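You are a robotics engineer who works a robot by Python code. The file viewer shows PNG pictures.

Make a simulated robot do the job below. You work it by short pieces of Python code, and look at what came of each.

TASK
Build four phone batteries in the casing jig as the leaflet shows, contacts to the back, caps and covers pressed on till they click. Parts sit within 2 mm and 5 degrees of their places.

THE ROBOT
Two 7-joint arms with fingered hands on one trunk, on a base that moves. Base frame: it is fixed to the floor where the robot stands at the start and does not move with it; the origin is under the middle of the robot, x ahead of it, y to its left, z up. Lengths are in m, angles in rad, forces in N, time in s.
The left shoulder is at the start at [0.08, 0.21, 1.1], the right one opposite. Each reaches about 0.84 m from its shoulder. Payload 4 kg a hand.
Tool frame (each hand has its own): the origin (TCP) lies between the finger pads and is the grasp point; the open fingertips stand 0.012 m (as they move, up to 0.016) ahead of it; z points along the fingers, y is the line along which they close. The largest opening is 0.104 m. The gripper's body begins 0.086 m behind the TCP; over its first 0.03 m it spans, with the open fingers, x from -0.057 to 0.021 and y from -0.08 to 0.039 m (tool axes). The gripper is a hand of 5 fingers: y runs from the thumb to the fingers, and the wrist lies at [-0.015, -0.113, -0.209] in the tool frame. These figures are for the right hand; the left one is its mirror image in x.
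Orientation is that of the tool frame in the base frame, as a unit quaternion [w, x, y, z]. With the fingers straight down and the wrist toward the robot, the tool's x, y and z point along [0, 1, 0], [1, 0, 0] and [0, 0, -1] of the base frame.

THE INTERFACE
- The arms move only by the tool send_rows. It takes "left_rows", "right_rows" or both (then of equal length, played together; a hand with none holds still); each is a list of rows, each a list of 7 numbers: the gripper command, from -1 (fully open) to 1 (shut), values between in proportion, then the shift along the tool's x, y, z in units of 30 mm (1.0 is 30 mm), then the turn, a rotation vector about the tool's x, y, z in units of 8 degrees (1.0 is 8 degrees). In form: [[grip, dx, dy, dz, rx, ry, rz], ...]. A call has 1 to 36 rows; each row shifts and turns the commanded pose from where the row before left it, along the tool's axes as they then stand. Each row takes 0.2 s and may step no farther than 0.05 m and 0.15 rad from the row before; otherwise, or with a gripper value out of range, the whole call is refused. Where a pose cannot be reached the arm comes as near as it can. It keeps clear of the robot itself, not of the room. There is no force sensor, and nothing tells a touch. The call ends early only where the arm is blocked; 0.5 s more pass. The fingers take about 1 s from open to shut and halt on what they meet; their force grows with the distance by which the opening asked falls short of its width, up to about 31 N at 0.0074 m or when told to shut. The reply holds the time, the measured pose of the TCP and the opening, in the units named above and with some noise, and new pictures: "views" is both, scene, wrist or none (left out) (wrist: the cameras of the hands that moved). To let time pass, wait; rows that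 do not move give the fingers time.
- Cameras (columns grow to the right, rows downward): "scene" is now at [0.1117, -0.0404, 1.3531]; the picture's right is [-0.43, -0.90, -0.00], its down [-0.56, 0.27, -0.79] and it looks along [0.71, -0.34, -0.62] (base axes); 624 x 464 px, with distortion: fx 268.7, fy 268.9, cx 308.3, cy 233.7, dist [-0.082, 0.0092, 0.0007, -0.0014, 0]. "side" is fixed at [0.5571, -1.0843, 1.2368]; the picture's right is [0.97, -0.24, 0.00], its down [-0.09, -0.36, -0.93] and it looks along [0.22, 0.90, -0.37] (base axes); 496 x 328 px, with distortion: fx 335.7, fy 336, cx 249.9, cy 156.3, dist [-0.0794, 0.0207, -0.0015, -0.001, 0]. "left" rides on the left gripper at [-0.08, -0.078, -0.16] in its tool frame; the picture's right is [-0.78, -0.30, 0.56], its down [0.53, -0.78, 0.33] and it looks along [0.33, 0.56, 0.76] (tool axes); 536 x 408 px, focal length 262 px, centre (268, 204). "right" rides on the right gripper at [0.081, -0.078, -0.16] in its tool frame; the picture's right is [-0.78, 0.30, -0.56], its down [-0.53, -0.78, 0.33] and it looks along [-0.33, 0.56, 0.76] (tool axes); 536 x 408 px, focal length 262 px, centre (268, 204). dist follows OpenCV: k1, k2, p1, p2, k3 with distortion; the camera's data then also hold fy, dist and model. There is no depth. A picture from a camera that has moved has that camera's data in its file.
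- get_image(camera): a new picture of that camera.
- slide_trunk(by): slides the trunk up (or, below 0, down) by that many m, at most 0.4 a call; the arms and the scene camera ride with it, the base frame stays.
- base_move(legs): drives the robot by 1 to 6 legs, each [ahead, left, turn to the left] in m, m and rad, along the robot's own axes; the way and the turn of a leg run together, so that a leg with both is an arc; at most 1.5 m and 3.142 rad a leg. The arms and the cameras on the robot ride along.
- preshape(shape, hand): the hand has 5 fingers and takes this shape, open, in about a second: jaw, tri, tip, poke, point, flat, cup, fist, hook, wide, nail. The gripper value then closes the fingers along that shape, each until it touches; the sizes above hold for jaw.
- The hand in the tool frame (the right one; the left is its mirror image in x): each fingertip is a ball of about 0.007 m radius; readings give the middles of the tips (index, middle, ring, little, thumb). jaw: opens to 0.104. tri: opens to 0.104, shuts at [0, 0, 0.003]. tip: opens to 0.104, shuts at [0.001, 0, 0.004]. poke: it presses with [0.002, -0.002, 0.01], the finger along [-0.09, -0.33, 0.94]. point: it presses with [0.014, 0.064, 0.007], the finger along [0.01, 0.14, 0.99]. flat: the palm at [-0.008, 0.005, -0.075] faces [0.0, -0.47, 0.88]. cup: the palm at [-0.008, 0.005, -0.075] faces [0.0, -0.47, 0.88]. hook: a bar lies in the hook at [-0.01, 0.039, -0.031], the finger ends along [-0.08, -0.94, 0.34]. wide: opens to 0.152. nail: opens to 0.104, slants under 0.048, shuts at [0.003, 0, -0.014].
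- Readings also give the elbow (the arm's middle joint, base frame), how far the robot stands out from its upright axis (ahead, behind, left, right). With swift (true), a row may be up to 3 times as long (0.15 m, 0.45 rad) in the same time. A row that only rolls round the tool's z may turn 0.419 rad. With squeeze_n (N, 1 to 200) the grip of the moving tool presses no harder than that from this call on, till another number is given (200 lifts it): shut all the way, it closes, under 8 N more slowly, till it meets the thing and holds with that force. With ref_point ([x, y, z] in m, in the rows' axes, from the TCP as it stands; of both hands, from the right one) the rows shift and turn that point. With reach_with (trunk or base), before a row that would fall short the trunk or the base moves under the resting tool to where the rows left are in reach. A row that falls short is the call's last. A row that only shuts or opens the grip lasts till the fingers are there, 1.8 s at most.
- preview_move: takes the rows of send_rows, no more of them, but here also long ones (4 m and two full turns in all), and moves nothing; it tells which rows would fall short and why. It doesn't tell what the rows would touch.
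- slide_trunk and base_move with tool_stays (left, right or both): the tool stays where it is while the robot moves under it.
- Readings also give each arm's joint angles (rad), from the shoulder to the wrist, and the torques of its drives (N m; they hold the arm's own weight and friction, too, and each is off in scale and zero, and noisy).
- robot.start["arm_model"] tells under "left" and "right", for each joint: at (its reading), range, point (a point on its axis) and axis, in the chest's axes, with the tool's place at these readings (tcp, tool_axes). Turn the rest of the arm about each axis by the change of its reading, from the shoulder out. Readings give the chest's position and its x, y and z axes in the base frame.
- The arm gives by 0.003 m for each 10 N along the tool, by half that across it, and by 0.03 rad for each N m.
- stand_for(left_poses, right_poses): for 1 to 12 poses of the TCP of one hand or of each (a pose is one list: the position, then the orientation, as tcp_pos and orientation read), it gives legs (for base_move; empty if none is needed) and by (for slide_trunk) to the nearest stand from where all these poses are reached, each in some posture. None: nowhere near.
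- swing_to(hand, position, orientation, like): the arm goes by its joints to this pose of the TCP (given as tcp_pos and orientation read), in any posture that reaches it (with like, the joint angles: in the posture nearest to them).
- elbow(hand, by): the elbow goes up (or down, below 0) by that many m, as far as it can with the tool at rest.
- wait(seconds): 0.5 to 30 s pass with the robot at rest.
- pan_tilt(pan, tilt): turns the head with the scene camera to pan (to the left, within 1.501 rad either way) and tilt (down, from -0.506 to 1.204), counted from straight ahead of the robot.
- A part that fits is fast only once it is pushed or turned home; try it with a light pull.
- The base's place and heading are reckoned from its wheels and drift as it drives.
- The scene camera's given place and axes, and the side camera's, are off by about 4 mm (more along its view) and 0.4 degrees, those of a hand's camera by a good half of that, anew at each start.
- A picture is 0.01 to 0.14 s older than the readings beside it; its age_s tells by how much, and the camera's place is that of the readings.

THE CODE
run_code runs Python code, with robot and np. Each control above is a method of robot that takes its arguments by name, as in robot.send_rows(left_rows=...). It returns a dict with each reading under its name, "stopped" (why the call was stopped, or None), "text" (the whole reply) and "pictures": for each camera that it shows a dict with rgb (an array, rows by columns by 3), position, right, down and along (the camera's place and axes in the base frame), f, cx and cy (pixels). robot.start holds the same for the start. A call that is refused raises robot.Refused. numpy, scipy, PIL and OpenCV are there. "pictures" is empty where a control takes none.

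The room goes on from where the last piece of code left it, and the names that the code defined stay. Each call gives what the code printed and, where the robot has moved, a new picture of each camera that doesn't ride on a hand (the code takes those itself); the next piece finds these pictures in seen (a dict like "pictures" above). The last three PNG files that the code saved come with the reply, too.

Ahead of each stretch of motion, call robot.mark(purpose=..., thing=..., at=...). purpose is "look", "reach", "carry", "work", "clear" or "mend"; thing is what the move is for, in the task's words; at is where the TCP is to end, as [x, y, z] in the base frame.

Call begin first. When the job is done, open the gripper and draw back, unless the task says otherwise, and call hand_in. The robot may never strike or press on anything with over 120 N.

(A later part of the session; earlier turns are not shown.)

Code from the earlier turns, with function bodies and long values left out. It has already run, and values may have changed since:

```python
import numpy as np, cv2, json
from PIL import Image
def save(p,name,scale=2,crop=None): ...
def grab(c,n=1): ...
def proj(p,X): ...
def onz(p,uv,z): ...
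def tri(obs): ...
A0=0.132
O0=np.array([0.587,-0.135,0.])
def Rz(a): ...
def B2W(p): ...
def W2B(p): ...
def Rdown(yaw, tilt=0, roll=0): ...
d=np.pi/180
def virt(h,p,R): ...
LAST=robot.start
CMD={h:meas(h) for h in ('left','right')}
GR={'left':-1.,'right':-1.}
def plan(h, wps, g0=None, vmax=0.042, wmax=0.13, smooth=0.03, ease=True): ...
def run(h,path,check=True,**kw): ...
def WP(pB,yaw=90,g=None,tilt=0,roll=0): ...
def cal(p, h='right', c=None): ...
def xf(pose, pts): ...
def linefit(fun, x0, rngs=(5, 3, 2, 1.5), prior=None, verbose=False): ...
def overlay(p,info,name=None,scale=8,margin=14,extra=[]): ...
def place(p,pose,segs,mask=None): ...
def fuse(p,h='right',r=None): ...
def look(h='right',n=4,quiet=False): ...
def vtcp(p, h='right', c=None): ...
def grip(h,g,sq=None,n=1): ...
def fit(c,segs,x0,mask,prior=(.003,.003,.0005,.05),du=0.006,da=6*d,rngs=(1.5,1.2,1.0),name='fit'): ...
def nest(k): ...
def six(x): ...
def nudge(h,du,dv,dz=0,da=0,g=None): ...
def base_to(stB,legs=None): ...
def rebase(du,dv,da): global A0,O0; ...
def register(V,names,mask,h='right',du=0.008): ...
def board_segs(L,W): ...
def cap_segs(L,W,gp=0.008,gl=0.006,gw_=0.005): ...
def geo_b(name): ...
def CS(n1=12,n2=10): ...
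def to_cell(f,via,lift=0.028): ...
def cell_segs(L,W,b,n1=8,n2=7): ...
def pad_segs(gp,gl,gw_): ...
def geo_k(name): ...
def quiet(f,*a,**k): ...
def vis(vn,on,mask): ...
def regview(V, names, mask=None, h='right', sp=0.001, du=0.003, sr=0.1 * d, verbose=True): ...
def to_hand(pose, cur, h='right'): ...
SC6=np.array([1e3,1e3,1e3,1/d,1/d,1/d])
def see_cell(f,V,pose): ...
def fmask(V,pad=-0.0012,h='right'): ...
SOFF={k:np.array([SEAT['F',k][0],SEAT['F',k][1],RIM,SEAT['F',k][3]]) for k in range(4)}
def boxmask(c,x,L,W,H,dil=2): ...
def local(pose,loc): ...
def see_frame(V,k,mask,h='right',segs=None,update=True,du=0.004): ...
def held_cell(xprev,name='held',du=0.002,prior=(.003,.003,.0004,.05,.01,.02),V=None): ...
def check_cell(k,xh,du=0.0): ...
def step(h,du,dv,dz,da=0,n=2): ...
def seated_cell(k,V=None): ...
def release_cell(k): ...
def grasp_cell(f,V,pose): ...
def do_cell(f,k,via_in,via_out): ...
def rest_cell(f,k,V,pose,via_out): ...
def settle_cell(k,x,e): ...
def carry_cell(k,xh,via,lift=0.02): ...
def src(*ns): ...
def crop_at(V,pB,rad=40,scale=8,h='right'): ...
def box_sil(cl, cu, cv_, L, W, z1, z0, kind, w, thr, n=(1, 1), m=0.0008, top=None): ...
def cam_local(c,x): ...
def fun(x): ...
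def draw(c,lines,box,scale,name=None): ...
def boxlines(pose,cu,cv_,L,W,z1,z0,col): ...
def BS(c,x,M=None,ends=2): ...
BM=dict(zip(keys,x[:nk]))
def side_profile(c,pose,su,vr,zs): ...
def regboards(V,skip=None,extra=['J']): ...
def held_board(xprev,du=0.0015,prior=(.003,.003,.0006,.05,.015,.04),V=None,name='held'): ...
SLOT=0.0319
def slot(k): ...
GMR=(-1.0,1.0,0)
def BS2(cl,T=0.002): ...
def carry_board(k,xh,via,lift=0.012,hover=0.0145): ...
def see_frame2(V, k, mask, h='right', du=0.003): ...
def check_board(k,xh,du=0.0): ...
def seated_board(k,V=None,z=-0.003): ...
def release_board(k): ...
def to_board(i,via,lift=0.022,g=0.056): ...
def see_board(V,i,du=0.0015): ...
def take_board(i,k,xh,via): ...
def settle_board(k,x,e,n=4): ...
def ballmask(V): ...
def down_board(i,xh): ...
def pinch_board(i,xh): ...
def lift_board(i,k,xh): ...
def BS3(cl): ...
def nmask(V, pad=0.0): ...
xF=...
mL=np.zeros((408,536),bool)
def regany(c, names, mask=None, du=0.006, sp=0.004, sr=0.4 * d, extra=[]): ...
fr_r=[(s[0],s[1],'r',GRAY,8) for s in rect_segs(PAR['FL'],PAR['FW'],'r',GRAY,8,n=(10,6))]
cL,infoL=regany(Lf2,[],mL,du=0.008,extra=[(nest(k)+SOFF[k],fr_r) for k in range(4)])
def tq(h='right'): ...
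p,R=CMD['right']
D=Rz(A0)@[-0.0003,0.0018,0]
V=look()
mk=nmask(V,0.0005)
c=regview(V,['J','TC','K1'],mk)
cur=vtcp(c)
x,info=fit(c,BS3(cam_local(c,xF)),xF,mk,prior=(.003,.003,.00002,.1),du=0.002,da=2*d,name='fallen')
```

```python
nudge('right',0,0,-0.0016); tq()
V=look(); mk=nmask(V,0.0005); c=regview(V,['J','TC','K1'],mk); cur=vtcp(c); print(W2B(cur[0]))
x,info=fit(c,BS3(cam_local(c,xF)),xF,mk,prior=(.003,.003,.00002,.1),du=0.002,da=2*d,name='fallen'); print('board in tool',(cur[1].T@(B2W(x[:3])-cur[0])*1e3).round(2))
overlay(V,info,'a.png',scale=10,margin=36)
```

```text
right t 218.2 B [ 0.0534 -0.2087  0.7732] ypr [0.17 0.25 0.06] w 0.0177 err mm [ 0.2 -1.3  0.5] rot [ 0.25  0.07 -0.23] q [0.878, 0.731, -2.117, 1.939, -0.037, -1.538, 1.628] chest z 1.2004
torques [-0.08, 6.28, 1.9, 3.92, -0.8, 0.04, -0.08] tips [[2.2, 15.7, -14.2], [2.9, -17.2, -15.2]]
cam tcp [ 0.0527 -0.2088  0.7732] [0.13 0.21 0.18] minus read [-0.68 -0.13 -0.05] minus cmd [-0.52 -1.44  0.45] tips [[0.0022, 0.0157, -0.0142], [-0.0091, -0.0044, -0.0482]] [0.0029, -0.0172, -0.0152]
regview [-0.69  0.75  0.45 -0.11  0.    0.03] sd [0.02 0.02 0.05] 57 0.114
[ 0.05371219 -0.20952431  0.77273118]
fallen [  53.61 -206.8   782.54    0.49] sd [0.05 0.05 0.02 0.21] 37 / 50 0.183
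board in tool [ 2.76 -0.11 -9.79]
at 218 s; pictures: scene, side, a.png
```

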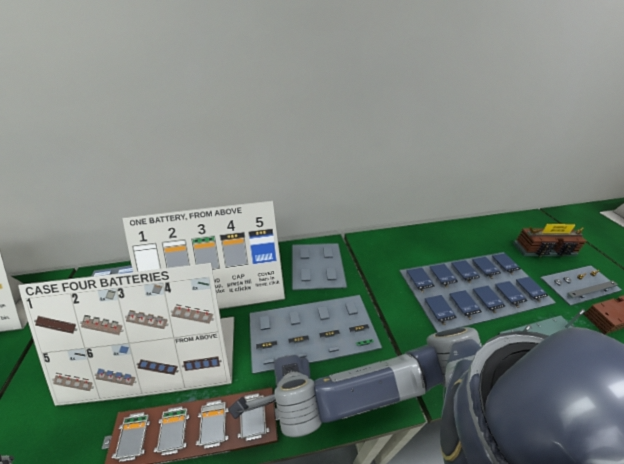

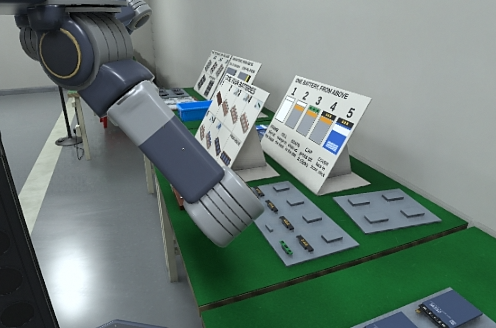

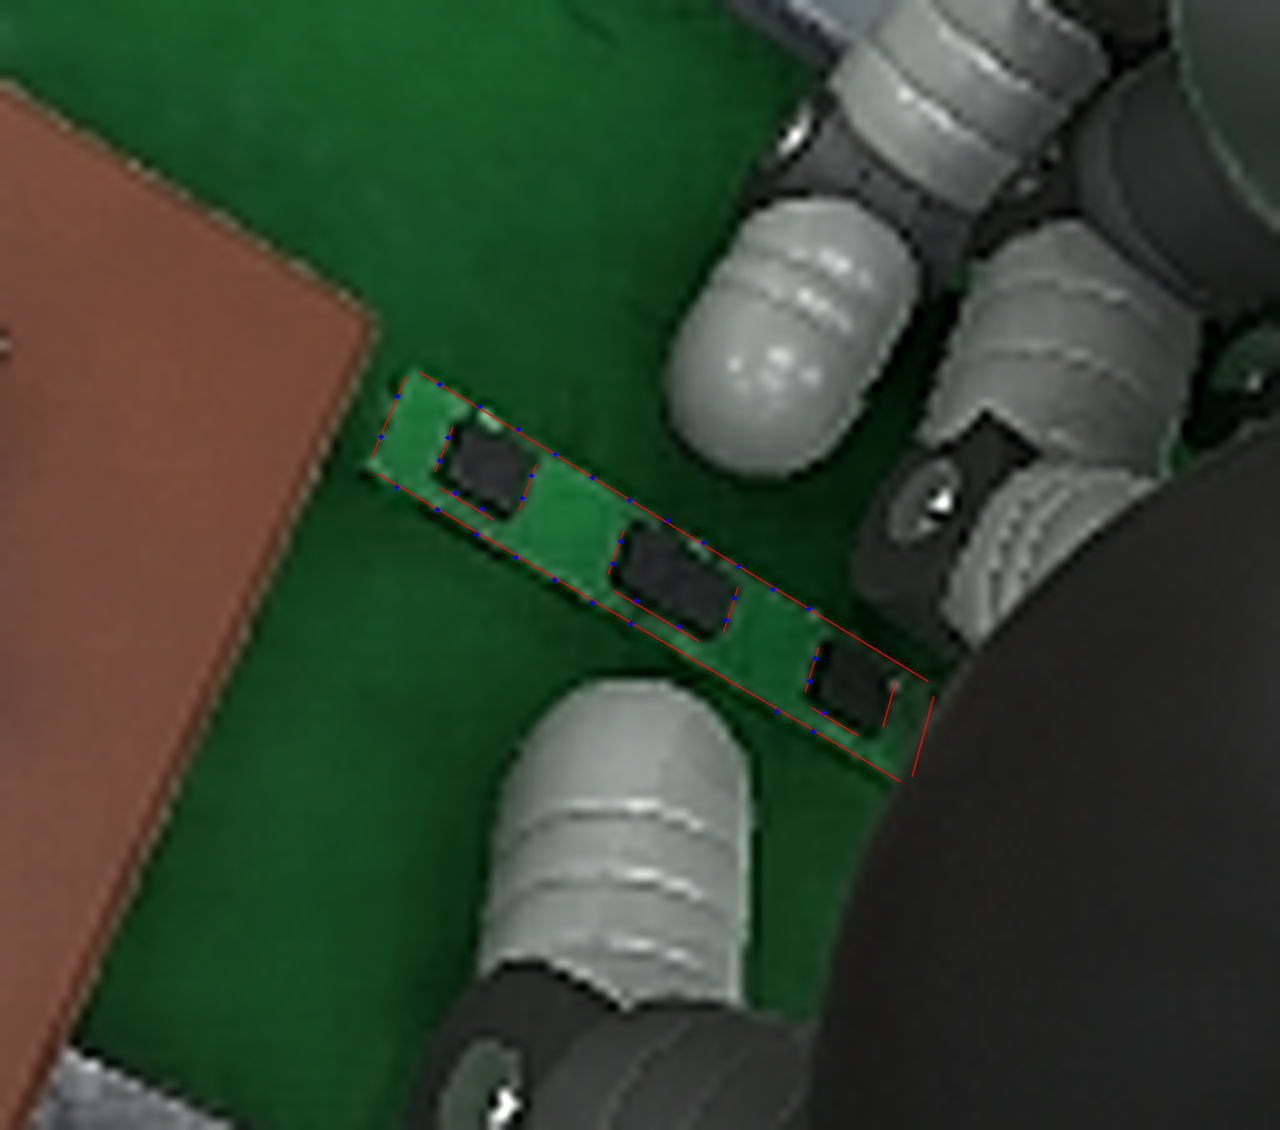

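```python
def lookF():
    V=look(quiet=True); mk=nmask(V,0.0005); c=regview(V,['J','TC','K1'],mk); cur=vtcp(c); print(W2B(cur[0]).round(4),'minus cmd',((cur[0]-CMD['right'][0])@Rz(A0)*1e3).round(2))
    x,info=fit(c,BS3(cam_local(c,xF)),xF,mk,prior=(.003,.003,.00002,.1),du=0.002,da=2*d,name='fallen'); print('board in tool',(cur[1].T@(B2W(x[:3])-cur[0])*1e3).round(2))
    overlay(V,info,'a.png',scale=10,margin=36); return V,c,cur
print('before',((cur[0]-CMD['right'][0])@Rz(A0)*1e3).round(2))
nudge('right',0,0,-0.002); tq(); V,c,cur=lookF()
```

```text
before [ 0.51 -2.12  0.03]
right t 218.5 B [ 0.0534 -0.2086  0.773 ] ypr [0.01 0.   0.  ] w 0.0183 err mm [ 0.2 -1.2  2.3] rot [ 0.    0.   -0.39] q [0.874, 0.73, -2.117, 1.936, -0.04, -1.539, 1.63] chest z 1.2004
torques [-0.32, 4.31, 0.71, 3.07, -0.48, 0.61, -0.02] tips [[2.2, 15.7, -14.2], [1.6, -17.5, -14.7]]
regview [-0.72  0.77  0.38 -0.15 -0.05  0.03] sd [0.02 0.01 0.04] 57 0.095
[ 0.0537 -0.2094  0.7726] minus cmd [ 0.55 -2.02  1.91]
fallen [  53.59 -206.8   782.54    0.38] sd [0.04 0.05 0.02 0.19] 40 / 50 0.177
board in tool [ 2.66 -0.15 -9.92]
at 219 s; pictures: scene, side, a.png
```

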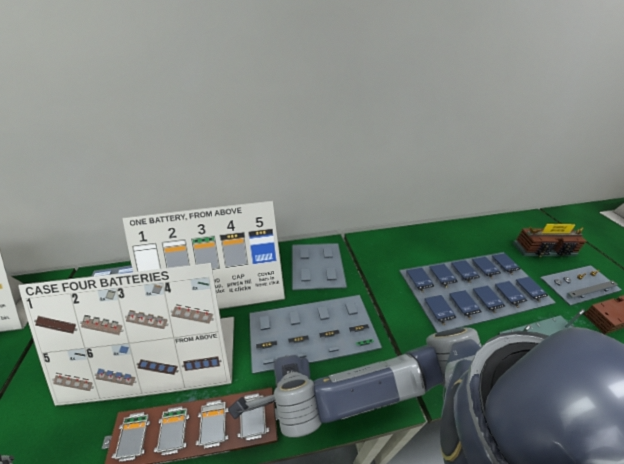

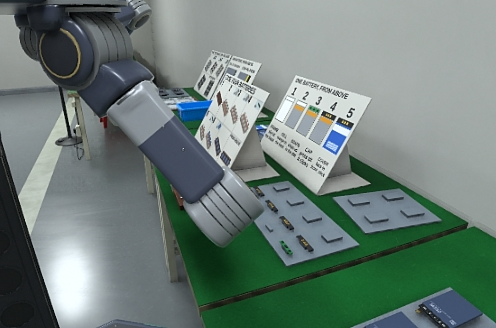

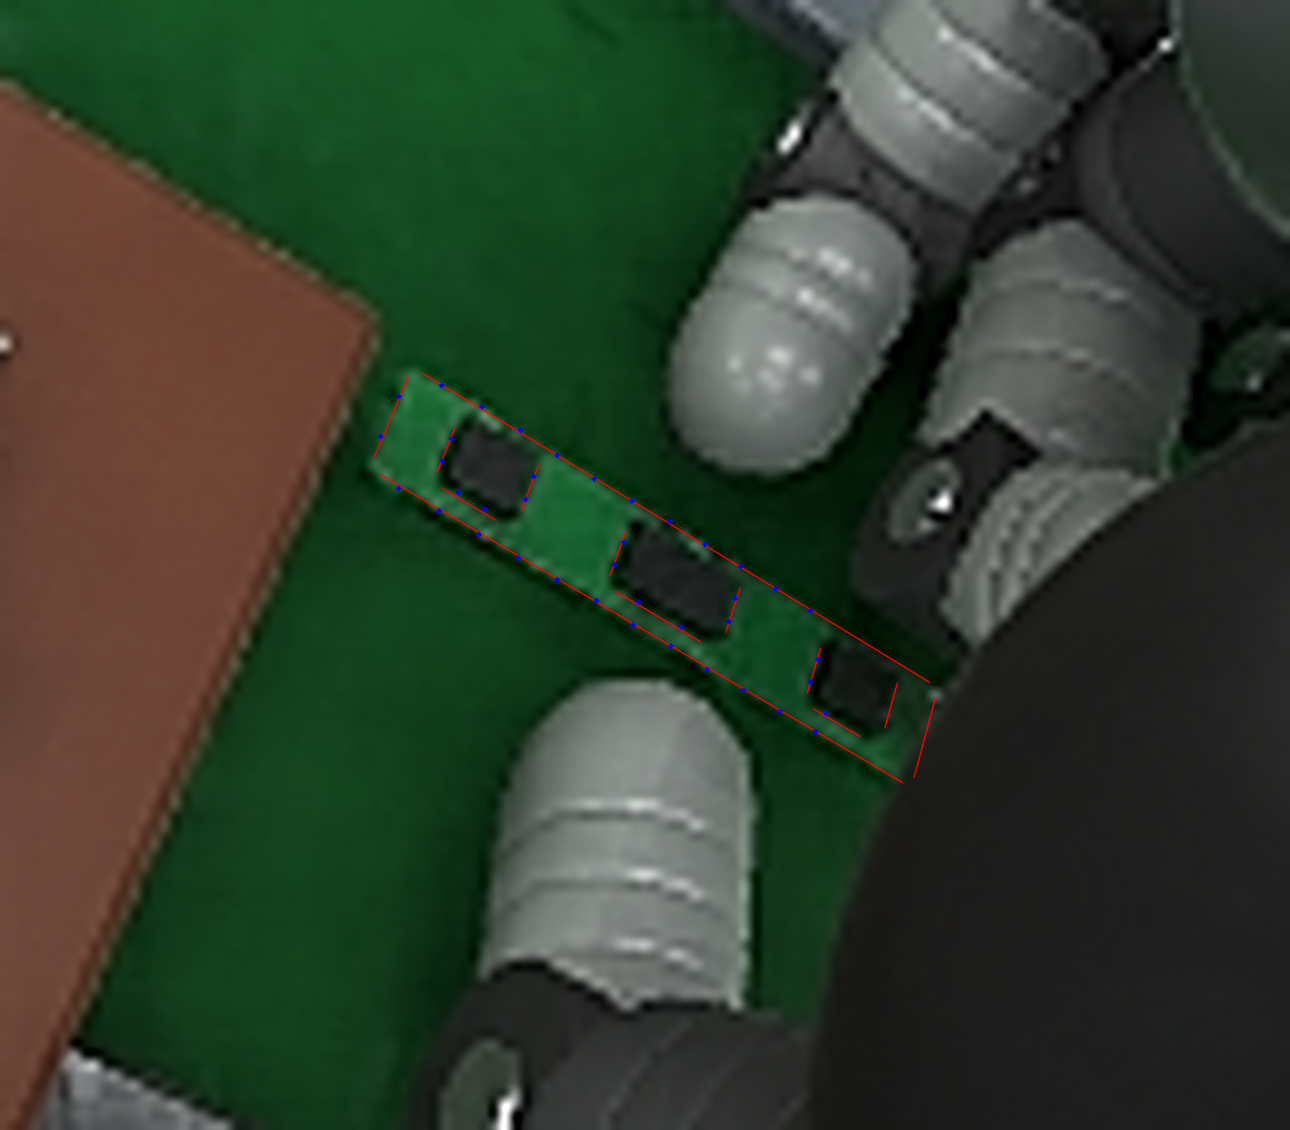

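```python
grip('right',1,5); tq(); V,c,cur=lookF(); save(V,'b.png',12,crop=(220,205,305,290))
```

```text
right t 219.2 B [ 0.0572 -0.2087  0.7732] ypr [ 0.42  0.3  -0.35] w 0.0109 err mm [ 4.  -1.3  2.5] rot [ 0.3  -0.34  0.02] q [0.88, 0.735, -2.121, 1.937, -0.044, -1.531, 1.628] chest z 1.2003
torques [-1.0, 3.6, -0.48, 3.88, 0.35, 0.17, -0.12] tips [[4.3, 10.5, -14.7], [1.6, -12.4, -15.3]]
regview [ 1.04  1.03 -0.43 -0.07 -0.05  0.09] sd [0.02 0.02 0.05] 55 0.094
[ 0.0558 -0.2096  0.7729] minus cmd [ 2.61 -2.17  2.17]
fallen [  55.05 -206.79  782.54    0.37] sd [0.05 0.04 0.02 0.21] 26 / 50 0.157
board in tool [ 2.84 -0.67 -9.65]
at 219 s; pictures: scene, side, a.png, b.png
```

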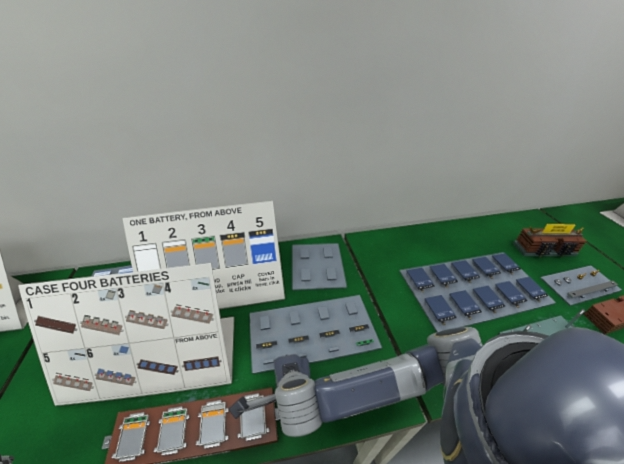

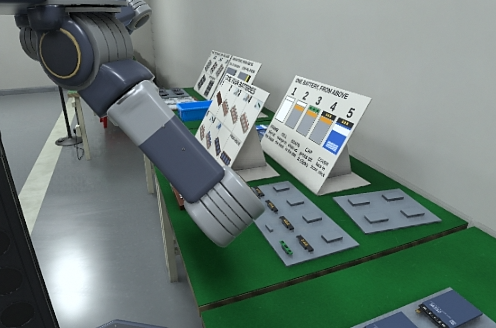

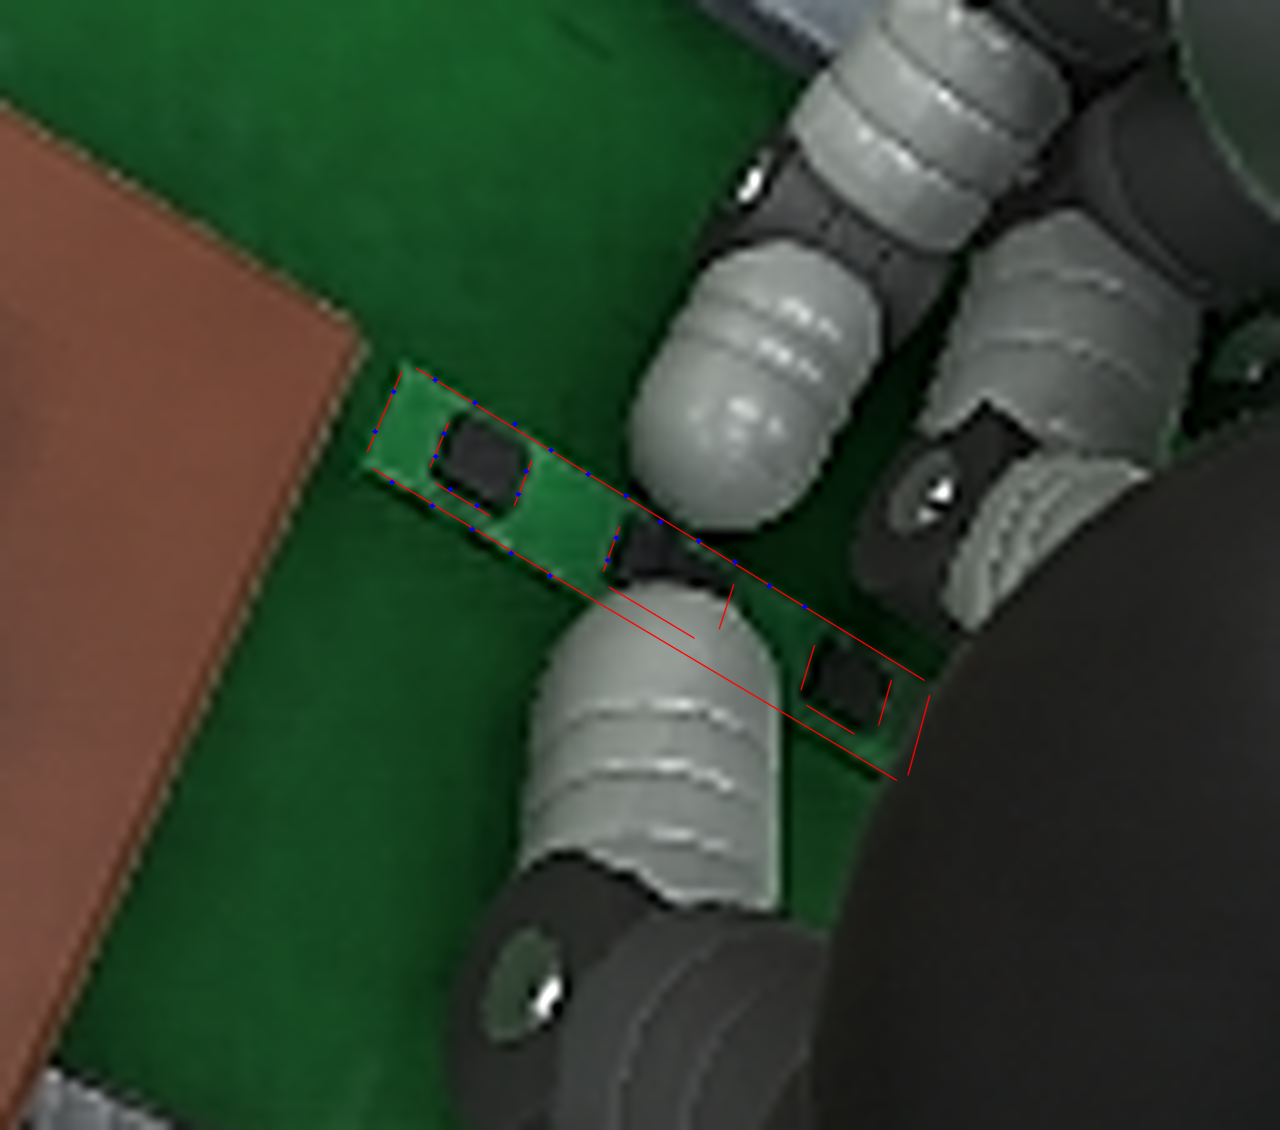

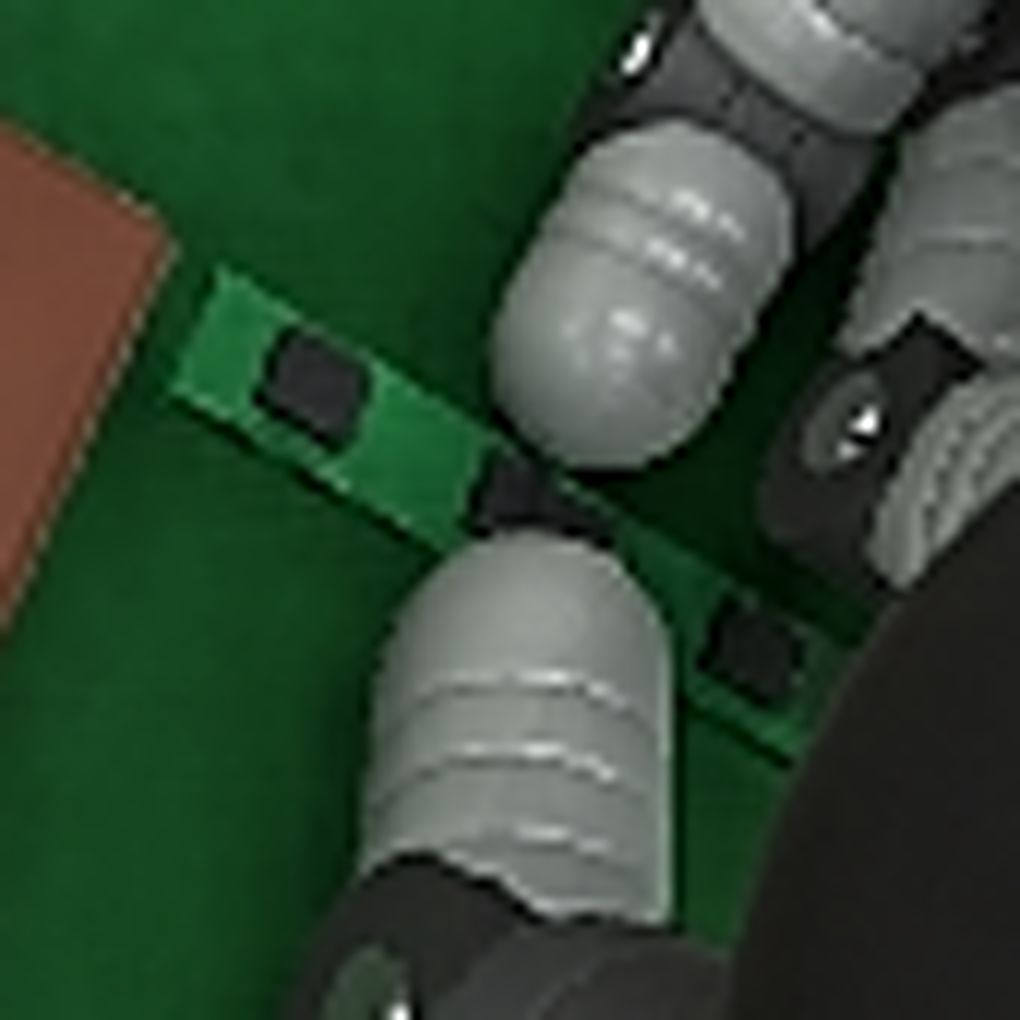

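```python
robot.mark(purpose='mend',thing='board 3 to frame 3',at=B2W(slot(2)[:3]+[0,-0.003,-0.007]).tolist())
p,R=CMD['right']; run('right',[(p+[0,0,z],R,1) for z in (0.004,0.011,0.019)],check=False); tq()
HC0=lambda V:dict(cal(virt('right',O0,Rdown(A0))),rgb=V['rgb'])   # camera in the axes of a level hand at yaw 0 (u = tool y, v = tool x)
def BS4(cl):
    M=BM; S=box_sil(cl,0,0,M['L'],M['W'],0,-0.002,'+',GMR,4,n=(2,14))
    for p,l,w in ((M['p1'],M['l1'],M['w1']),(0,M['l1'],M['w0']),(-M['p1'],M['l1'],M['w1'])):
        S+=box_sil(cl,0,p,l,w,M['hc'],0,'-',GMR,4,n=(2,0),m=0.0008)
        S+=[s for s in box_sil(cl,0,p,l,w,M['hc'],0,'-',GMR,4,n=(0,2),m=0.0008) if s[0][2]==0]
    return S
def held_nail(xprev,S,du=0.0015,prior=(.003,.003,.0005,.08,.05,.05),V=None,da=4*d):
    V=V or look(quiet=True); mk=nmask(V,-0.0005); c=HC0(V)
    x,i=fit(c,S,xprev,mk,prior=prior,du=du,da=da if du else 0,name='held',rngs=(1.3,1.1,1.0))
    if i['n']: overlay(V,i,'a.png',scale=10,margin=30)
    return V,x,i
cl0=np.array([-0.076,0.078,0.15])
V,xn,i=held_nail(np.array([-0.0007,0.0028,0.0097,0,0,0]),BS3(cl0))
save(V,'b.png',12,crop=(220,205,305,290)); save(grab('left',6),'c.png',12,crop=(320,50,380,100))
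```

```text
right t 220.5 B [ 0.0542 -0.2071  0.7902] ypr [ 0.58  0.16 -0.01] w 0.0041 err mm [1.  0.3 0.5] rot [ 0.16 -0.01  0.18] q [0.857, 0.75, -2.077, 1.984, -0.009, -1.581, 1.607] chest z 1.2001
torques [-0.69, 5.51, 2.14, 4.27, -1.02, -0.08, -0.08] tips [[3.7, 7.7, -13.9], [2.8, -11.6, -16.0]]
held [-3.15  3.68 10.16  0.18 -8.45 -3.59] sd [0.27 0.27 0.55 0.38 0.83 1.3 ] 27 / 50 0.139
at 221 s; pictures: scene, side, a.png, b.png, c.png
```

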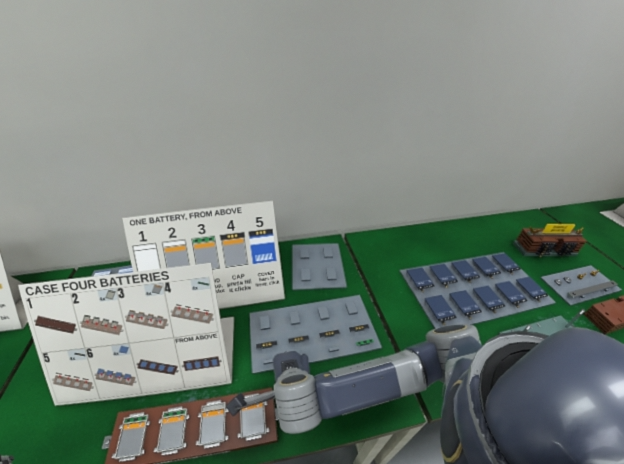

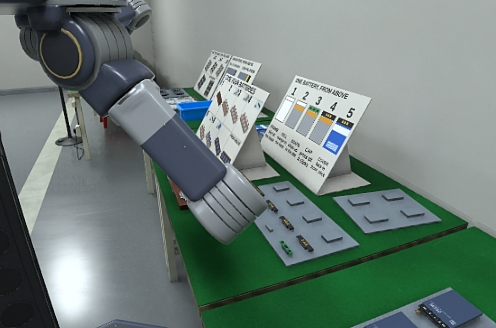

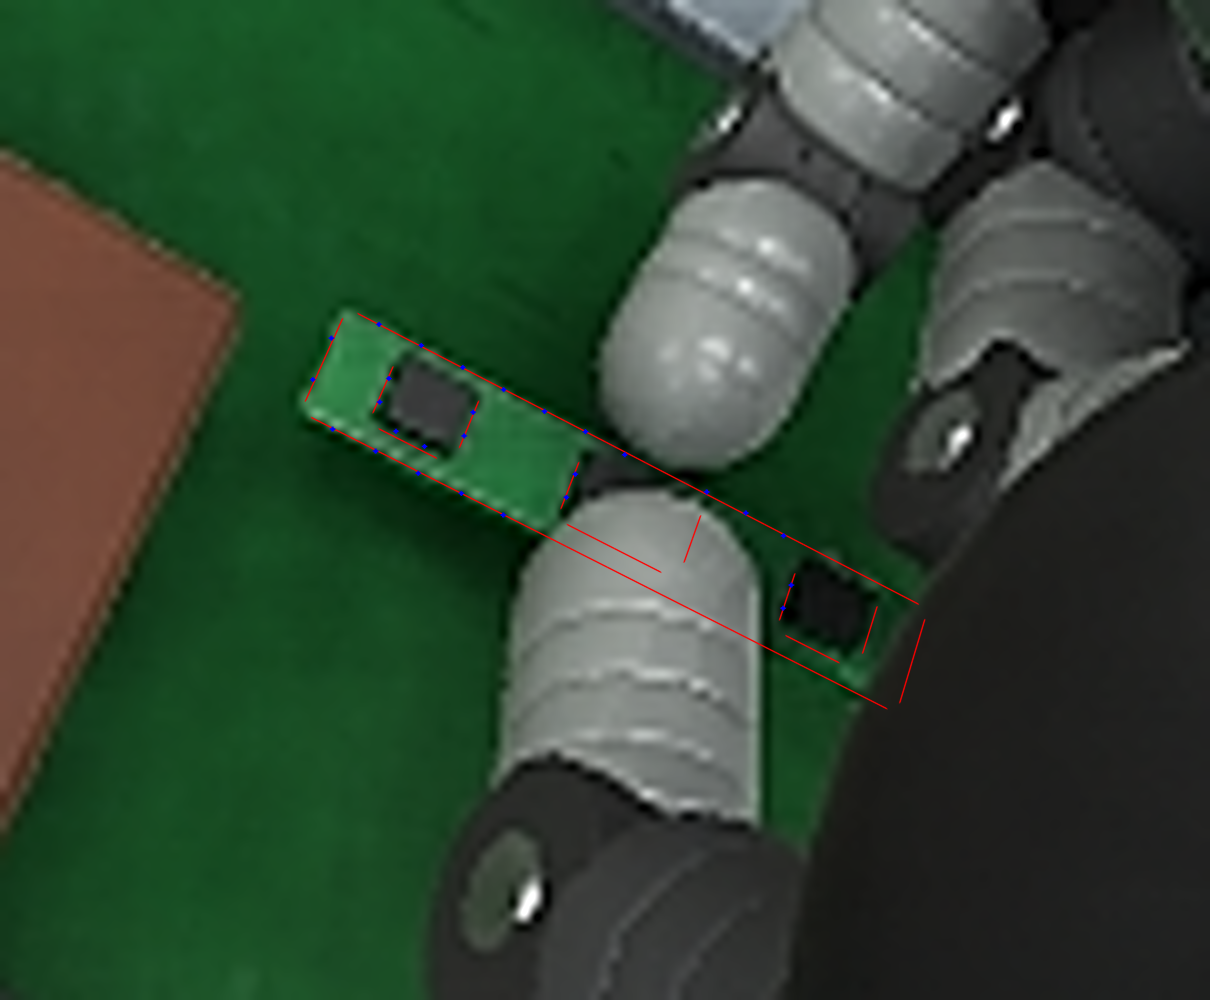

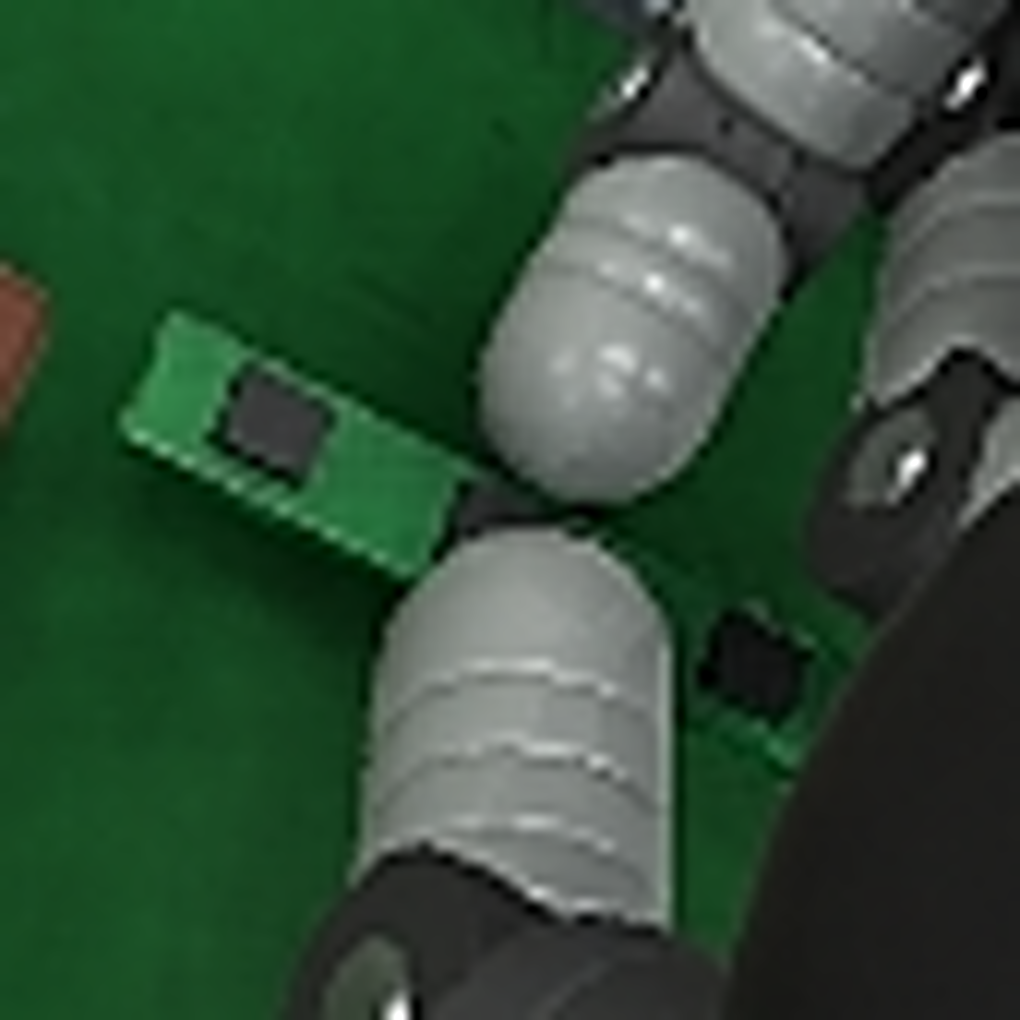

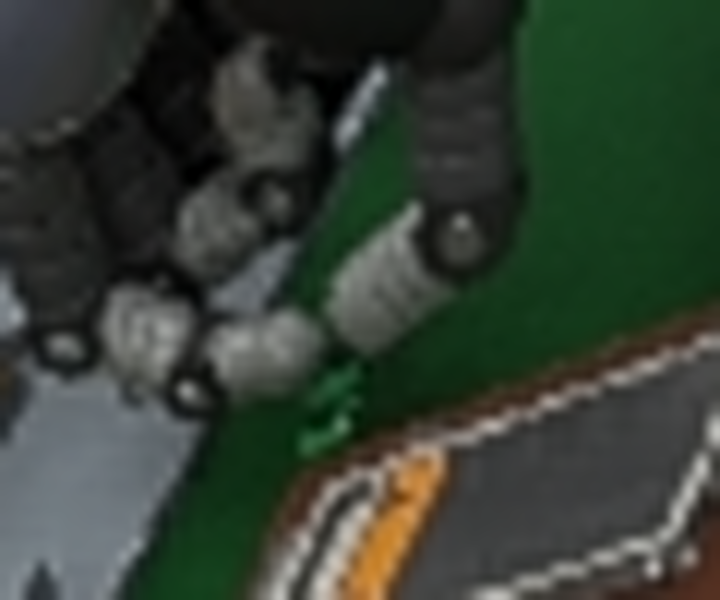

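```python
t=slot(2); pT=t[:3]-np.array([xn[0],xn[1],0]); pT[2]=0.806
run('right',plan('right',[WP([0.052,-0.205,0.812],0.4),WP([0.035,-0.16,0.818],0.4),WP([pT[0]-0.001,pT[1],0.816],0.2),WP([pT[0]-0.001,pT[1],pT[2]],0.2)],vmax=0.025,smooth=0.008)); tq()
V,xn,i=held_nail(xn,BS4(cl0),prior=(.003,.003,.0005,.08,.1,.1))
save(V,'b.png',8,crop=(180,170,310,300)); Lf=grab('left',6); save(Lf,'c.png',12,crop=(290,80,370,150))
```

```text
right t 222.8 B [ 0.0322 -0.0489  0.8073] ypr [0.01 0.25 0.06] w 0.0044 err mm [ 1.2 -0.8  1.3] rot [ 0.25  0.06 -0.19] q [-0.042, 0.695, -1.412, 1.59, 0.038, -1.775, 1.656] chest z 1.2002
torques [0.1, 8.67, 1.89, 4.45, -1.03, 0.02, 0.01] tips [[3.7, 7.7, -13.9], [2.8, -11.6, -16.0]]
held [ -1.51   2.71   7.82   1.42 -13.06   3.53] sd [0.31 0.29 0.64 0.52 1.05 1.8 ] 27 / 50 0.159
at 223 s; pictures: scene, side, a.png, b.png, c.png
```

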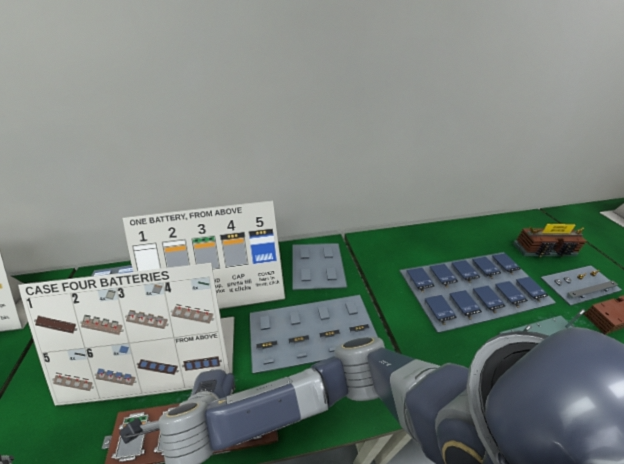

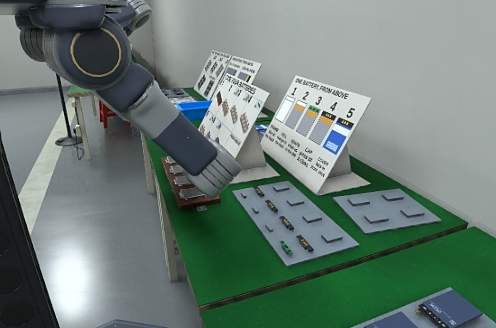

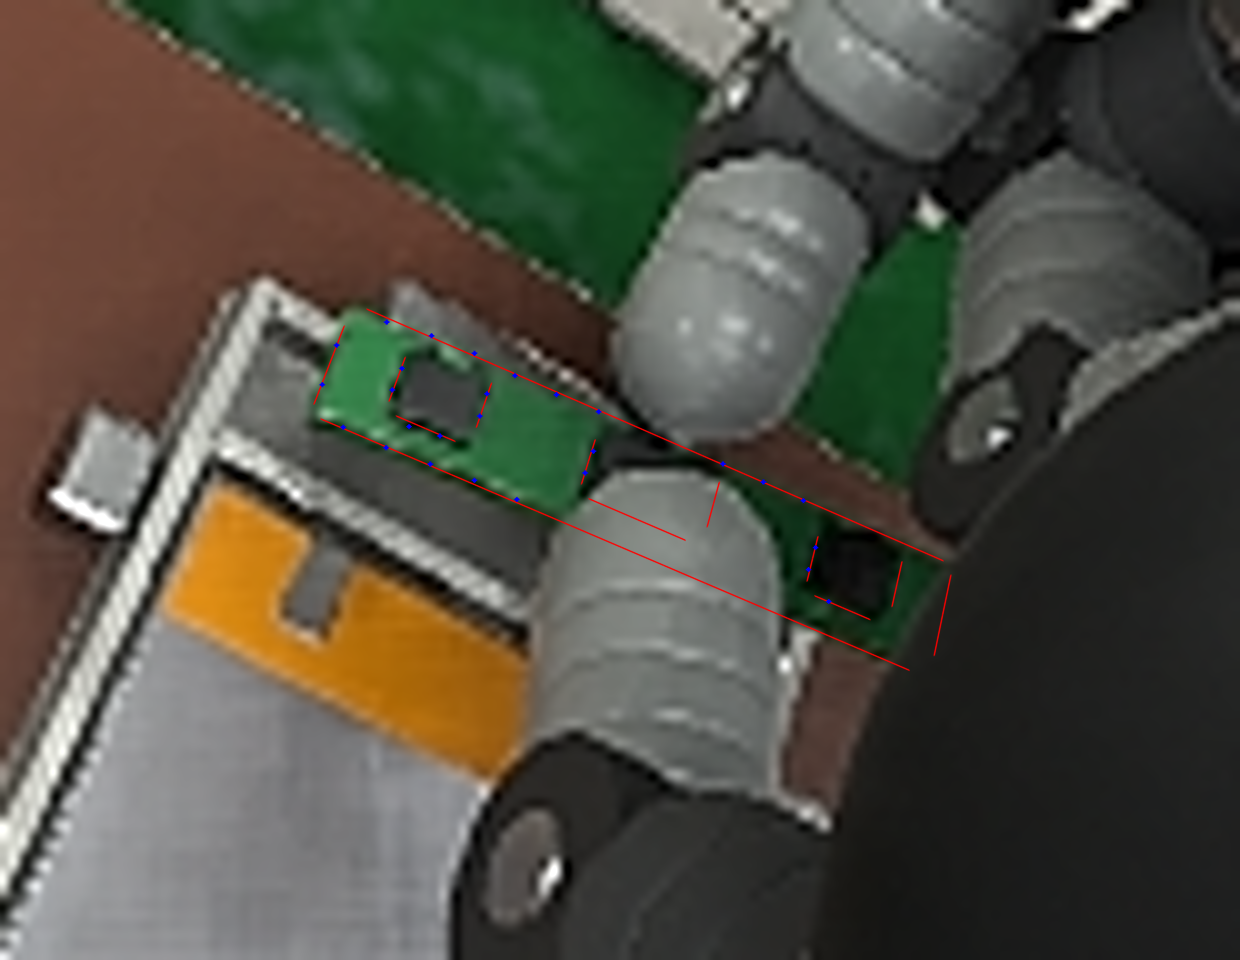

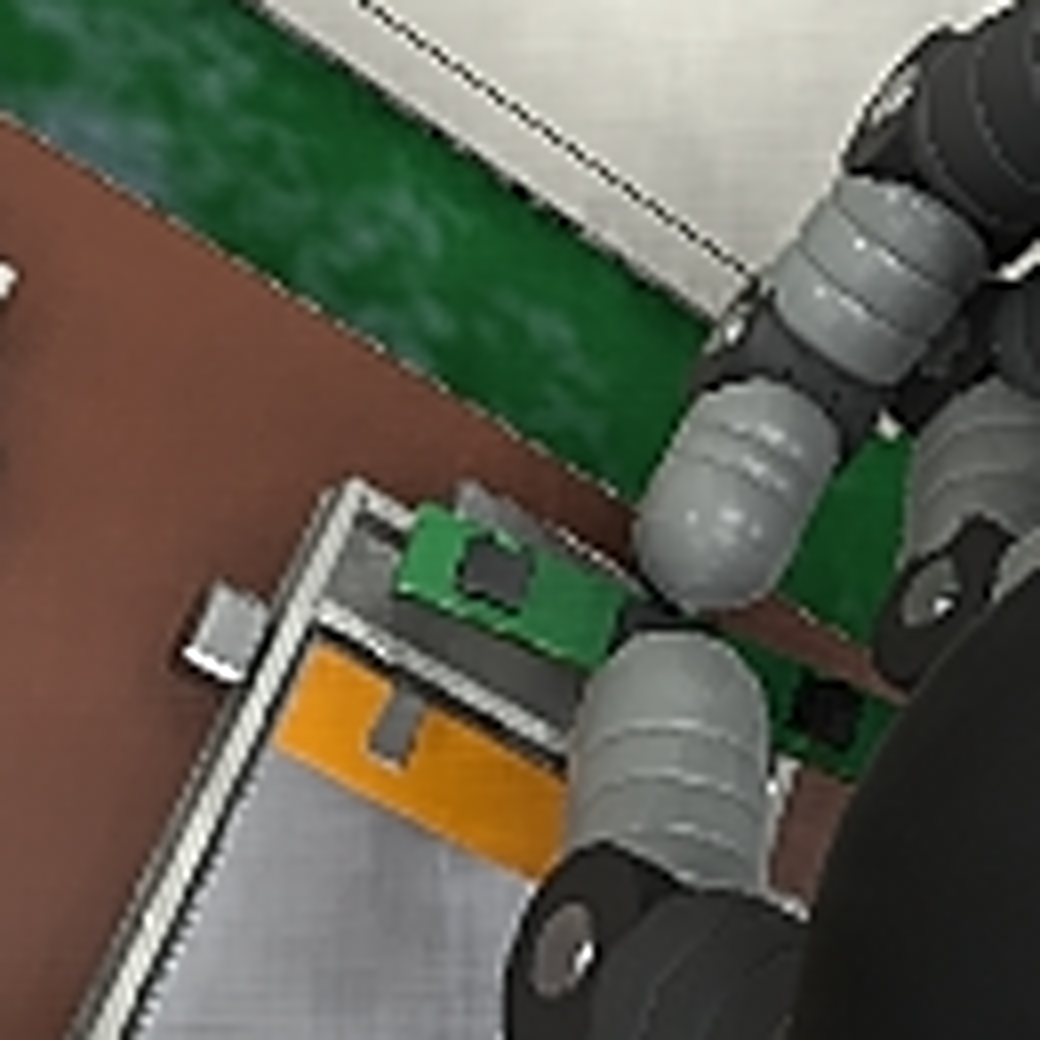

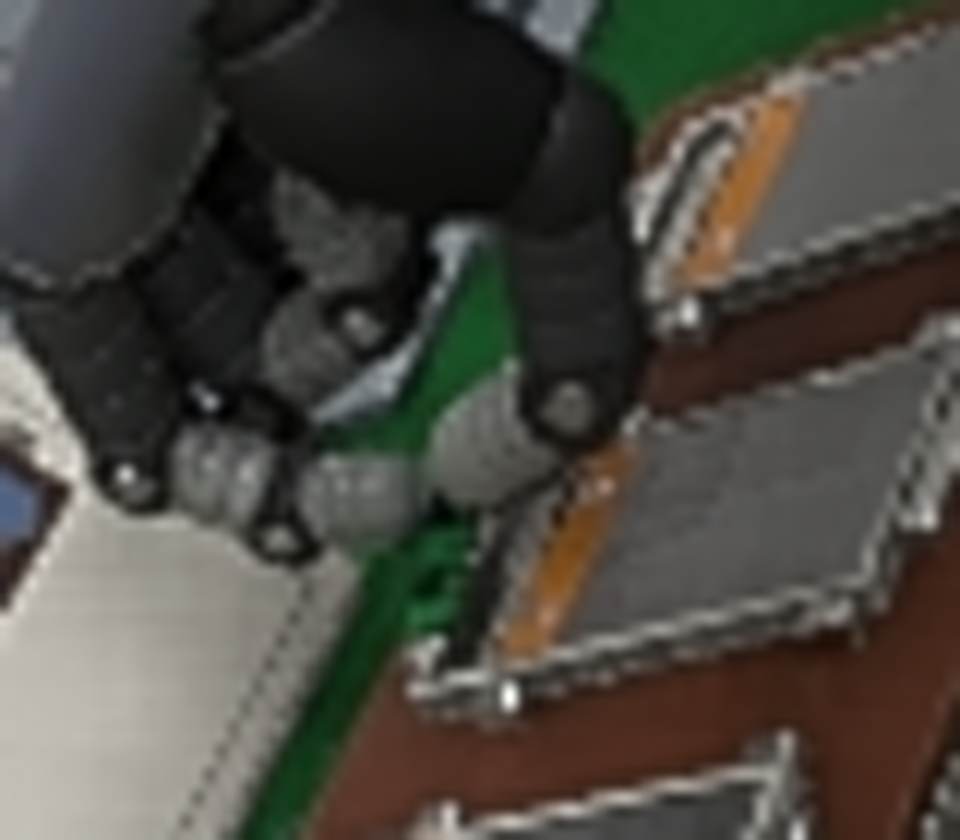

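```python
print(W2B(cL['position']))
def leftcam(hide=None,n=6):
    Lf=fuse(grab('left',n),'left'); m=mL.copy()
    if hide is not None: m|=hide
    q=dict(cL); q['rgb']=Lf['rgb']
    cl_,inf=regany(q,[],m,du=0,sp=0.001,sr=0.1*d,extra=[(nest(k)+SOFF[k],fr_r) for k in range(4)]); return cl_
def two_view(V,k,xw,prior=(.003,.003,.002,.08,.1,.1),hideL=None):
    mk=nmask(V,0.0); c0=cal(V); bm=boxmask(c0,xw+[0,0,0.0012,0,0,0],0.009,0.049,0.0034,1)
    c,fr,inf=see_frame2(V,k,mk|bm); cur=vtcp(c)
    cl_=leftcam(hideL); mR=nmask(V,-0.0005); mLf=np.zeros((408,536),np.uint8)
    for t,rr in ((V['tips'][0],5),(V['tips'][4],6)):
        u=proj(cl_,cur[0]+cur[1]@t)[0]; cv2.circle(mLf,(int(round(u[0])),int(round(u[1]))),rr,1,-1)
    SR=BS4(cam_local(c,xw)); SL=[s for s in BS4(cam_local(cl_,xw)) if s[0][1]>0.003 and s[1][1]>0.003]
    x,info=linefit(lambda x:place(c,x,SR,mR)+place(cl_,x,SL,mLf>0),xw,rngs=(1.5,1.1,1.0),prior=np.array(prior))
    tgt=local(fr,[SLOT,0,0]); print('board',(x*SC6).round(2),'sd',(info['sd']*SC6).round(2),info['n'],info['rms'],'left n',sum(1 for i,o in info['ob'] if i>=len(SR)))
    Mi=Rz(-tgt[3]); P=lambda q:((W2B(xf(x,q))-tgt[:3])@Mi.T*1e3).round(2)
    print('vs slot: centre top',P([[0,0,0]])[0],'left end bottom',P([[0,0.0235,-0.002]])[0],'right end bottom',P([[0,-0.0235,-0.002]])[0],'tcp',W2B(cur[0]).round(4))
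    a=overlay(c,info,None,scale=8,margin=25); b=overlay(cl_,info,None,scale=16,margin=14)
    H=max(a.shape[0],b.shape[0]); Image.fromarray(np.hstack([np.pad(q,((0,H-q.shape[0]),(0,0),(0,0))) for q in (a,b)])).save('a.png')
    return x,tgt,cur,c,cl_
cur=vtcp(cal(V)); M_=Rz(-A0)@cur[1]@Rdown(0).T; xw=np.r_[W2B(cur[0])+M_@xn[:3],xn[3:]]
xw,tgt,cur,c,cl_=two_view(V,2,xw)
```

```text
[-0.2673471   0.31413667  1.05185016]
regview [ 0.05  0.5   0.34 -0.11  0.03 -0.  ] sd [0.02 0.02 0.07] 64 0.134
frame 2 off nest [-0.23  0.2   1.28 -0.13] -> [-0.23  0.21  1.29 -0.13] 76 0.104
regany [-0.02  0.02  0.02  0.    0.   -0.  ] sd [0.16 0.18 0.15 0.03 0.03 0.04] 128 0.099
board [ 30.6  -46.05 814.82   1.76 -12.38   4.2 ] sd [0.26 0.23 0.52 0.57 1.01 2.06] 33 0.202 left n 6
vs slot: centre top [ 1.82 -2.02 12.43] left end bottom [ 0.83 20.51  5.5 ] right end bottom [  2.51 -25.4   15.46] tcp [ 0.0322 -0.0489  0.8067]
at 223 s; pictures: a.png
```

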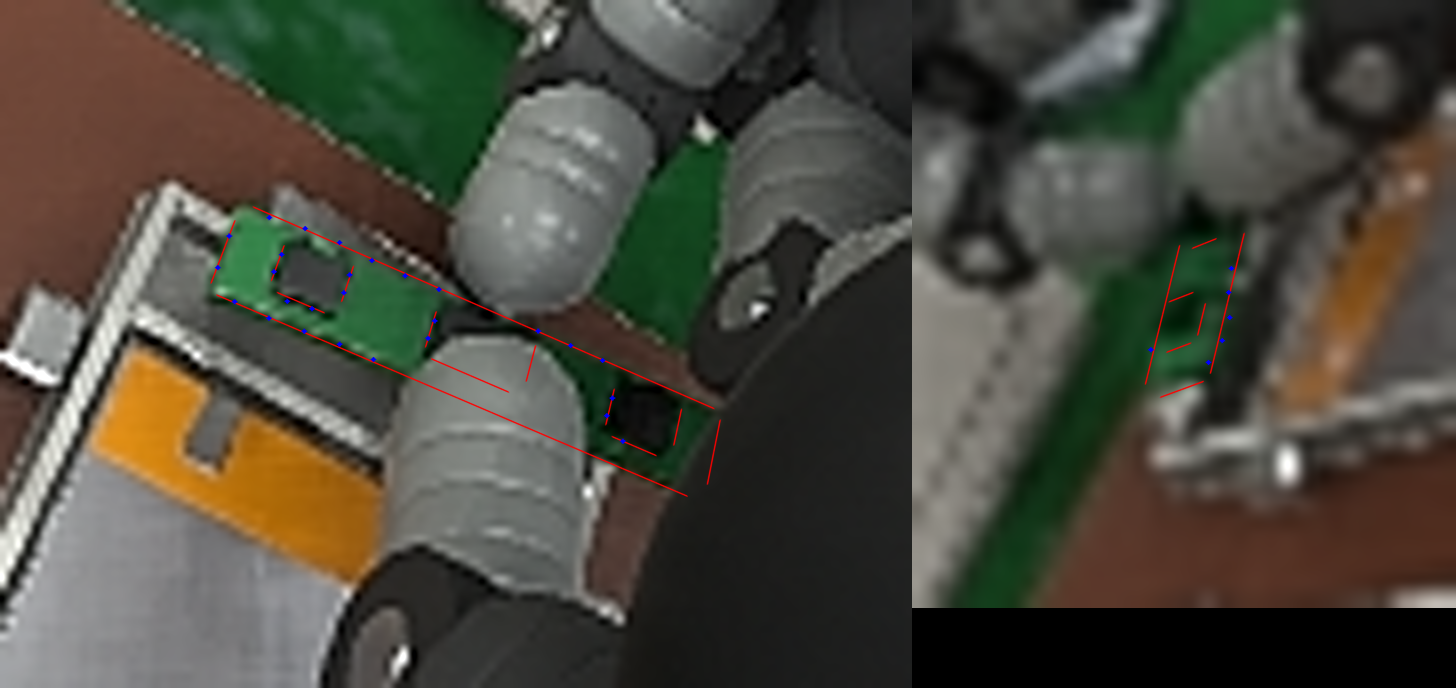

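```python
step('right',-0.0015,0.0014,-0.005,-1.4*d); tq()
V=look(quiet=True); xw,tgt,cur,c,cl_=two_view(V,2,xw+[-0.0015,0.0014,-0.005,-1.4*d,0,0],prior=(.003,.003,.001,.05,.05,.05))
```

```text
right t 223.6 B [ 0.0308 -0.046   0.8014] ypr [-0.96  0.25  0.07] w 0.0044 err mm [1.4 0.7 0.4] rot [0.25 0.06 0.24] q [-0.059, 0.686, -1.405, 1.571, 0.033, -1.775, 1.677] chest z 1.2002
torques [-0.14, 9.22, 2.12, 3.88, -0.92, 0.03, -0.08] tips [[3.7, 7.7, -13.9], [2.8, -11.6, -16.0]]
regview [ 0.27  1.32  0.12 -0.2   0.01  0.01] sd [0.02 0.02 0.08] 65 0.145
frame 2 off nest [-0.2   0.2   1.28 -0.12] -> [-0.21  0.2   1.29 -0.12] 69 0.126
regany [-0.02  0.02  0.02  0.    0.   -0.  ] sd [0.16 0.18 0.15 0.03 0.03 0.04] 128 0.099
board [ 29.05 -45.05 808.88   0.8  -13.27   3.38] sd [0.27 0.24 0.53 0.69 1.16 2.54] 40 0.248 left n 11
vs slot: centre top [ 0.25 -1.01  6.48] left end bottom [-0.29 21.4  -0.83] right end bottom [  0.56 -24.35   9.91] tcp [ 0.0303 -0.0475  0.8016]
at 224 s; pictures: scene, side, a.png
```

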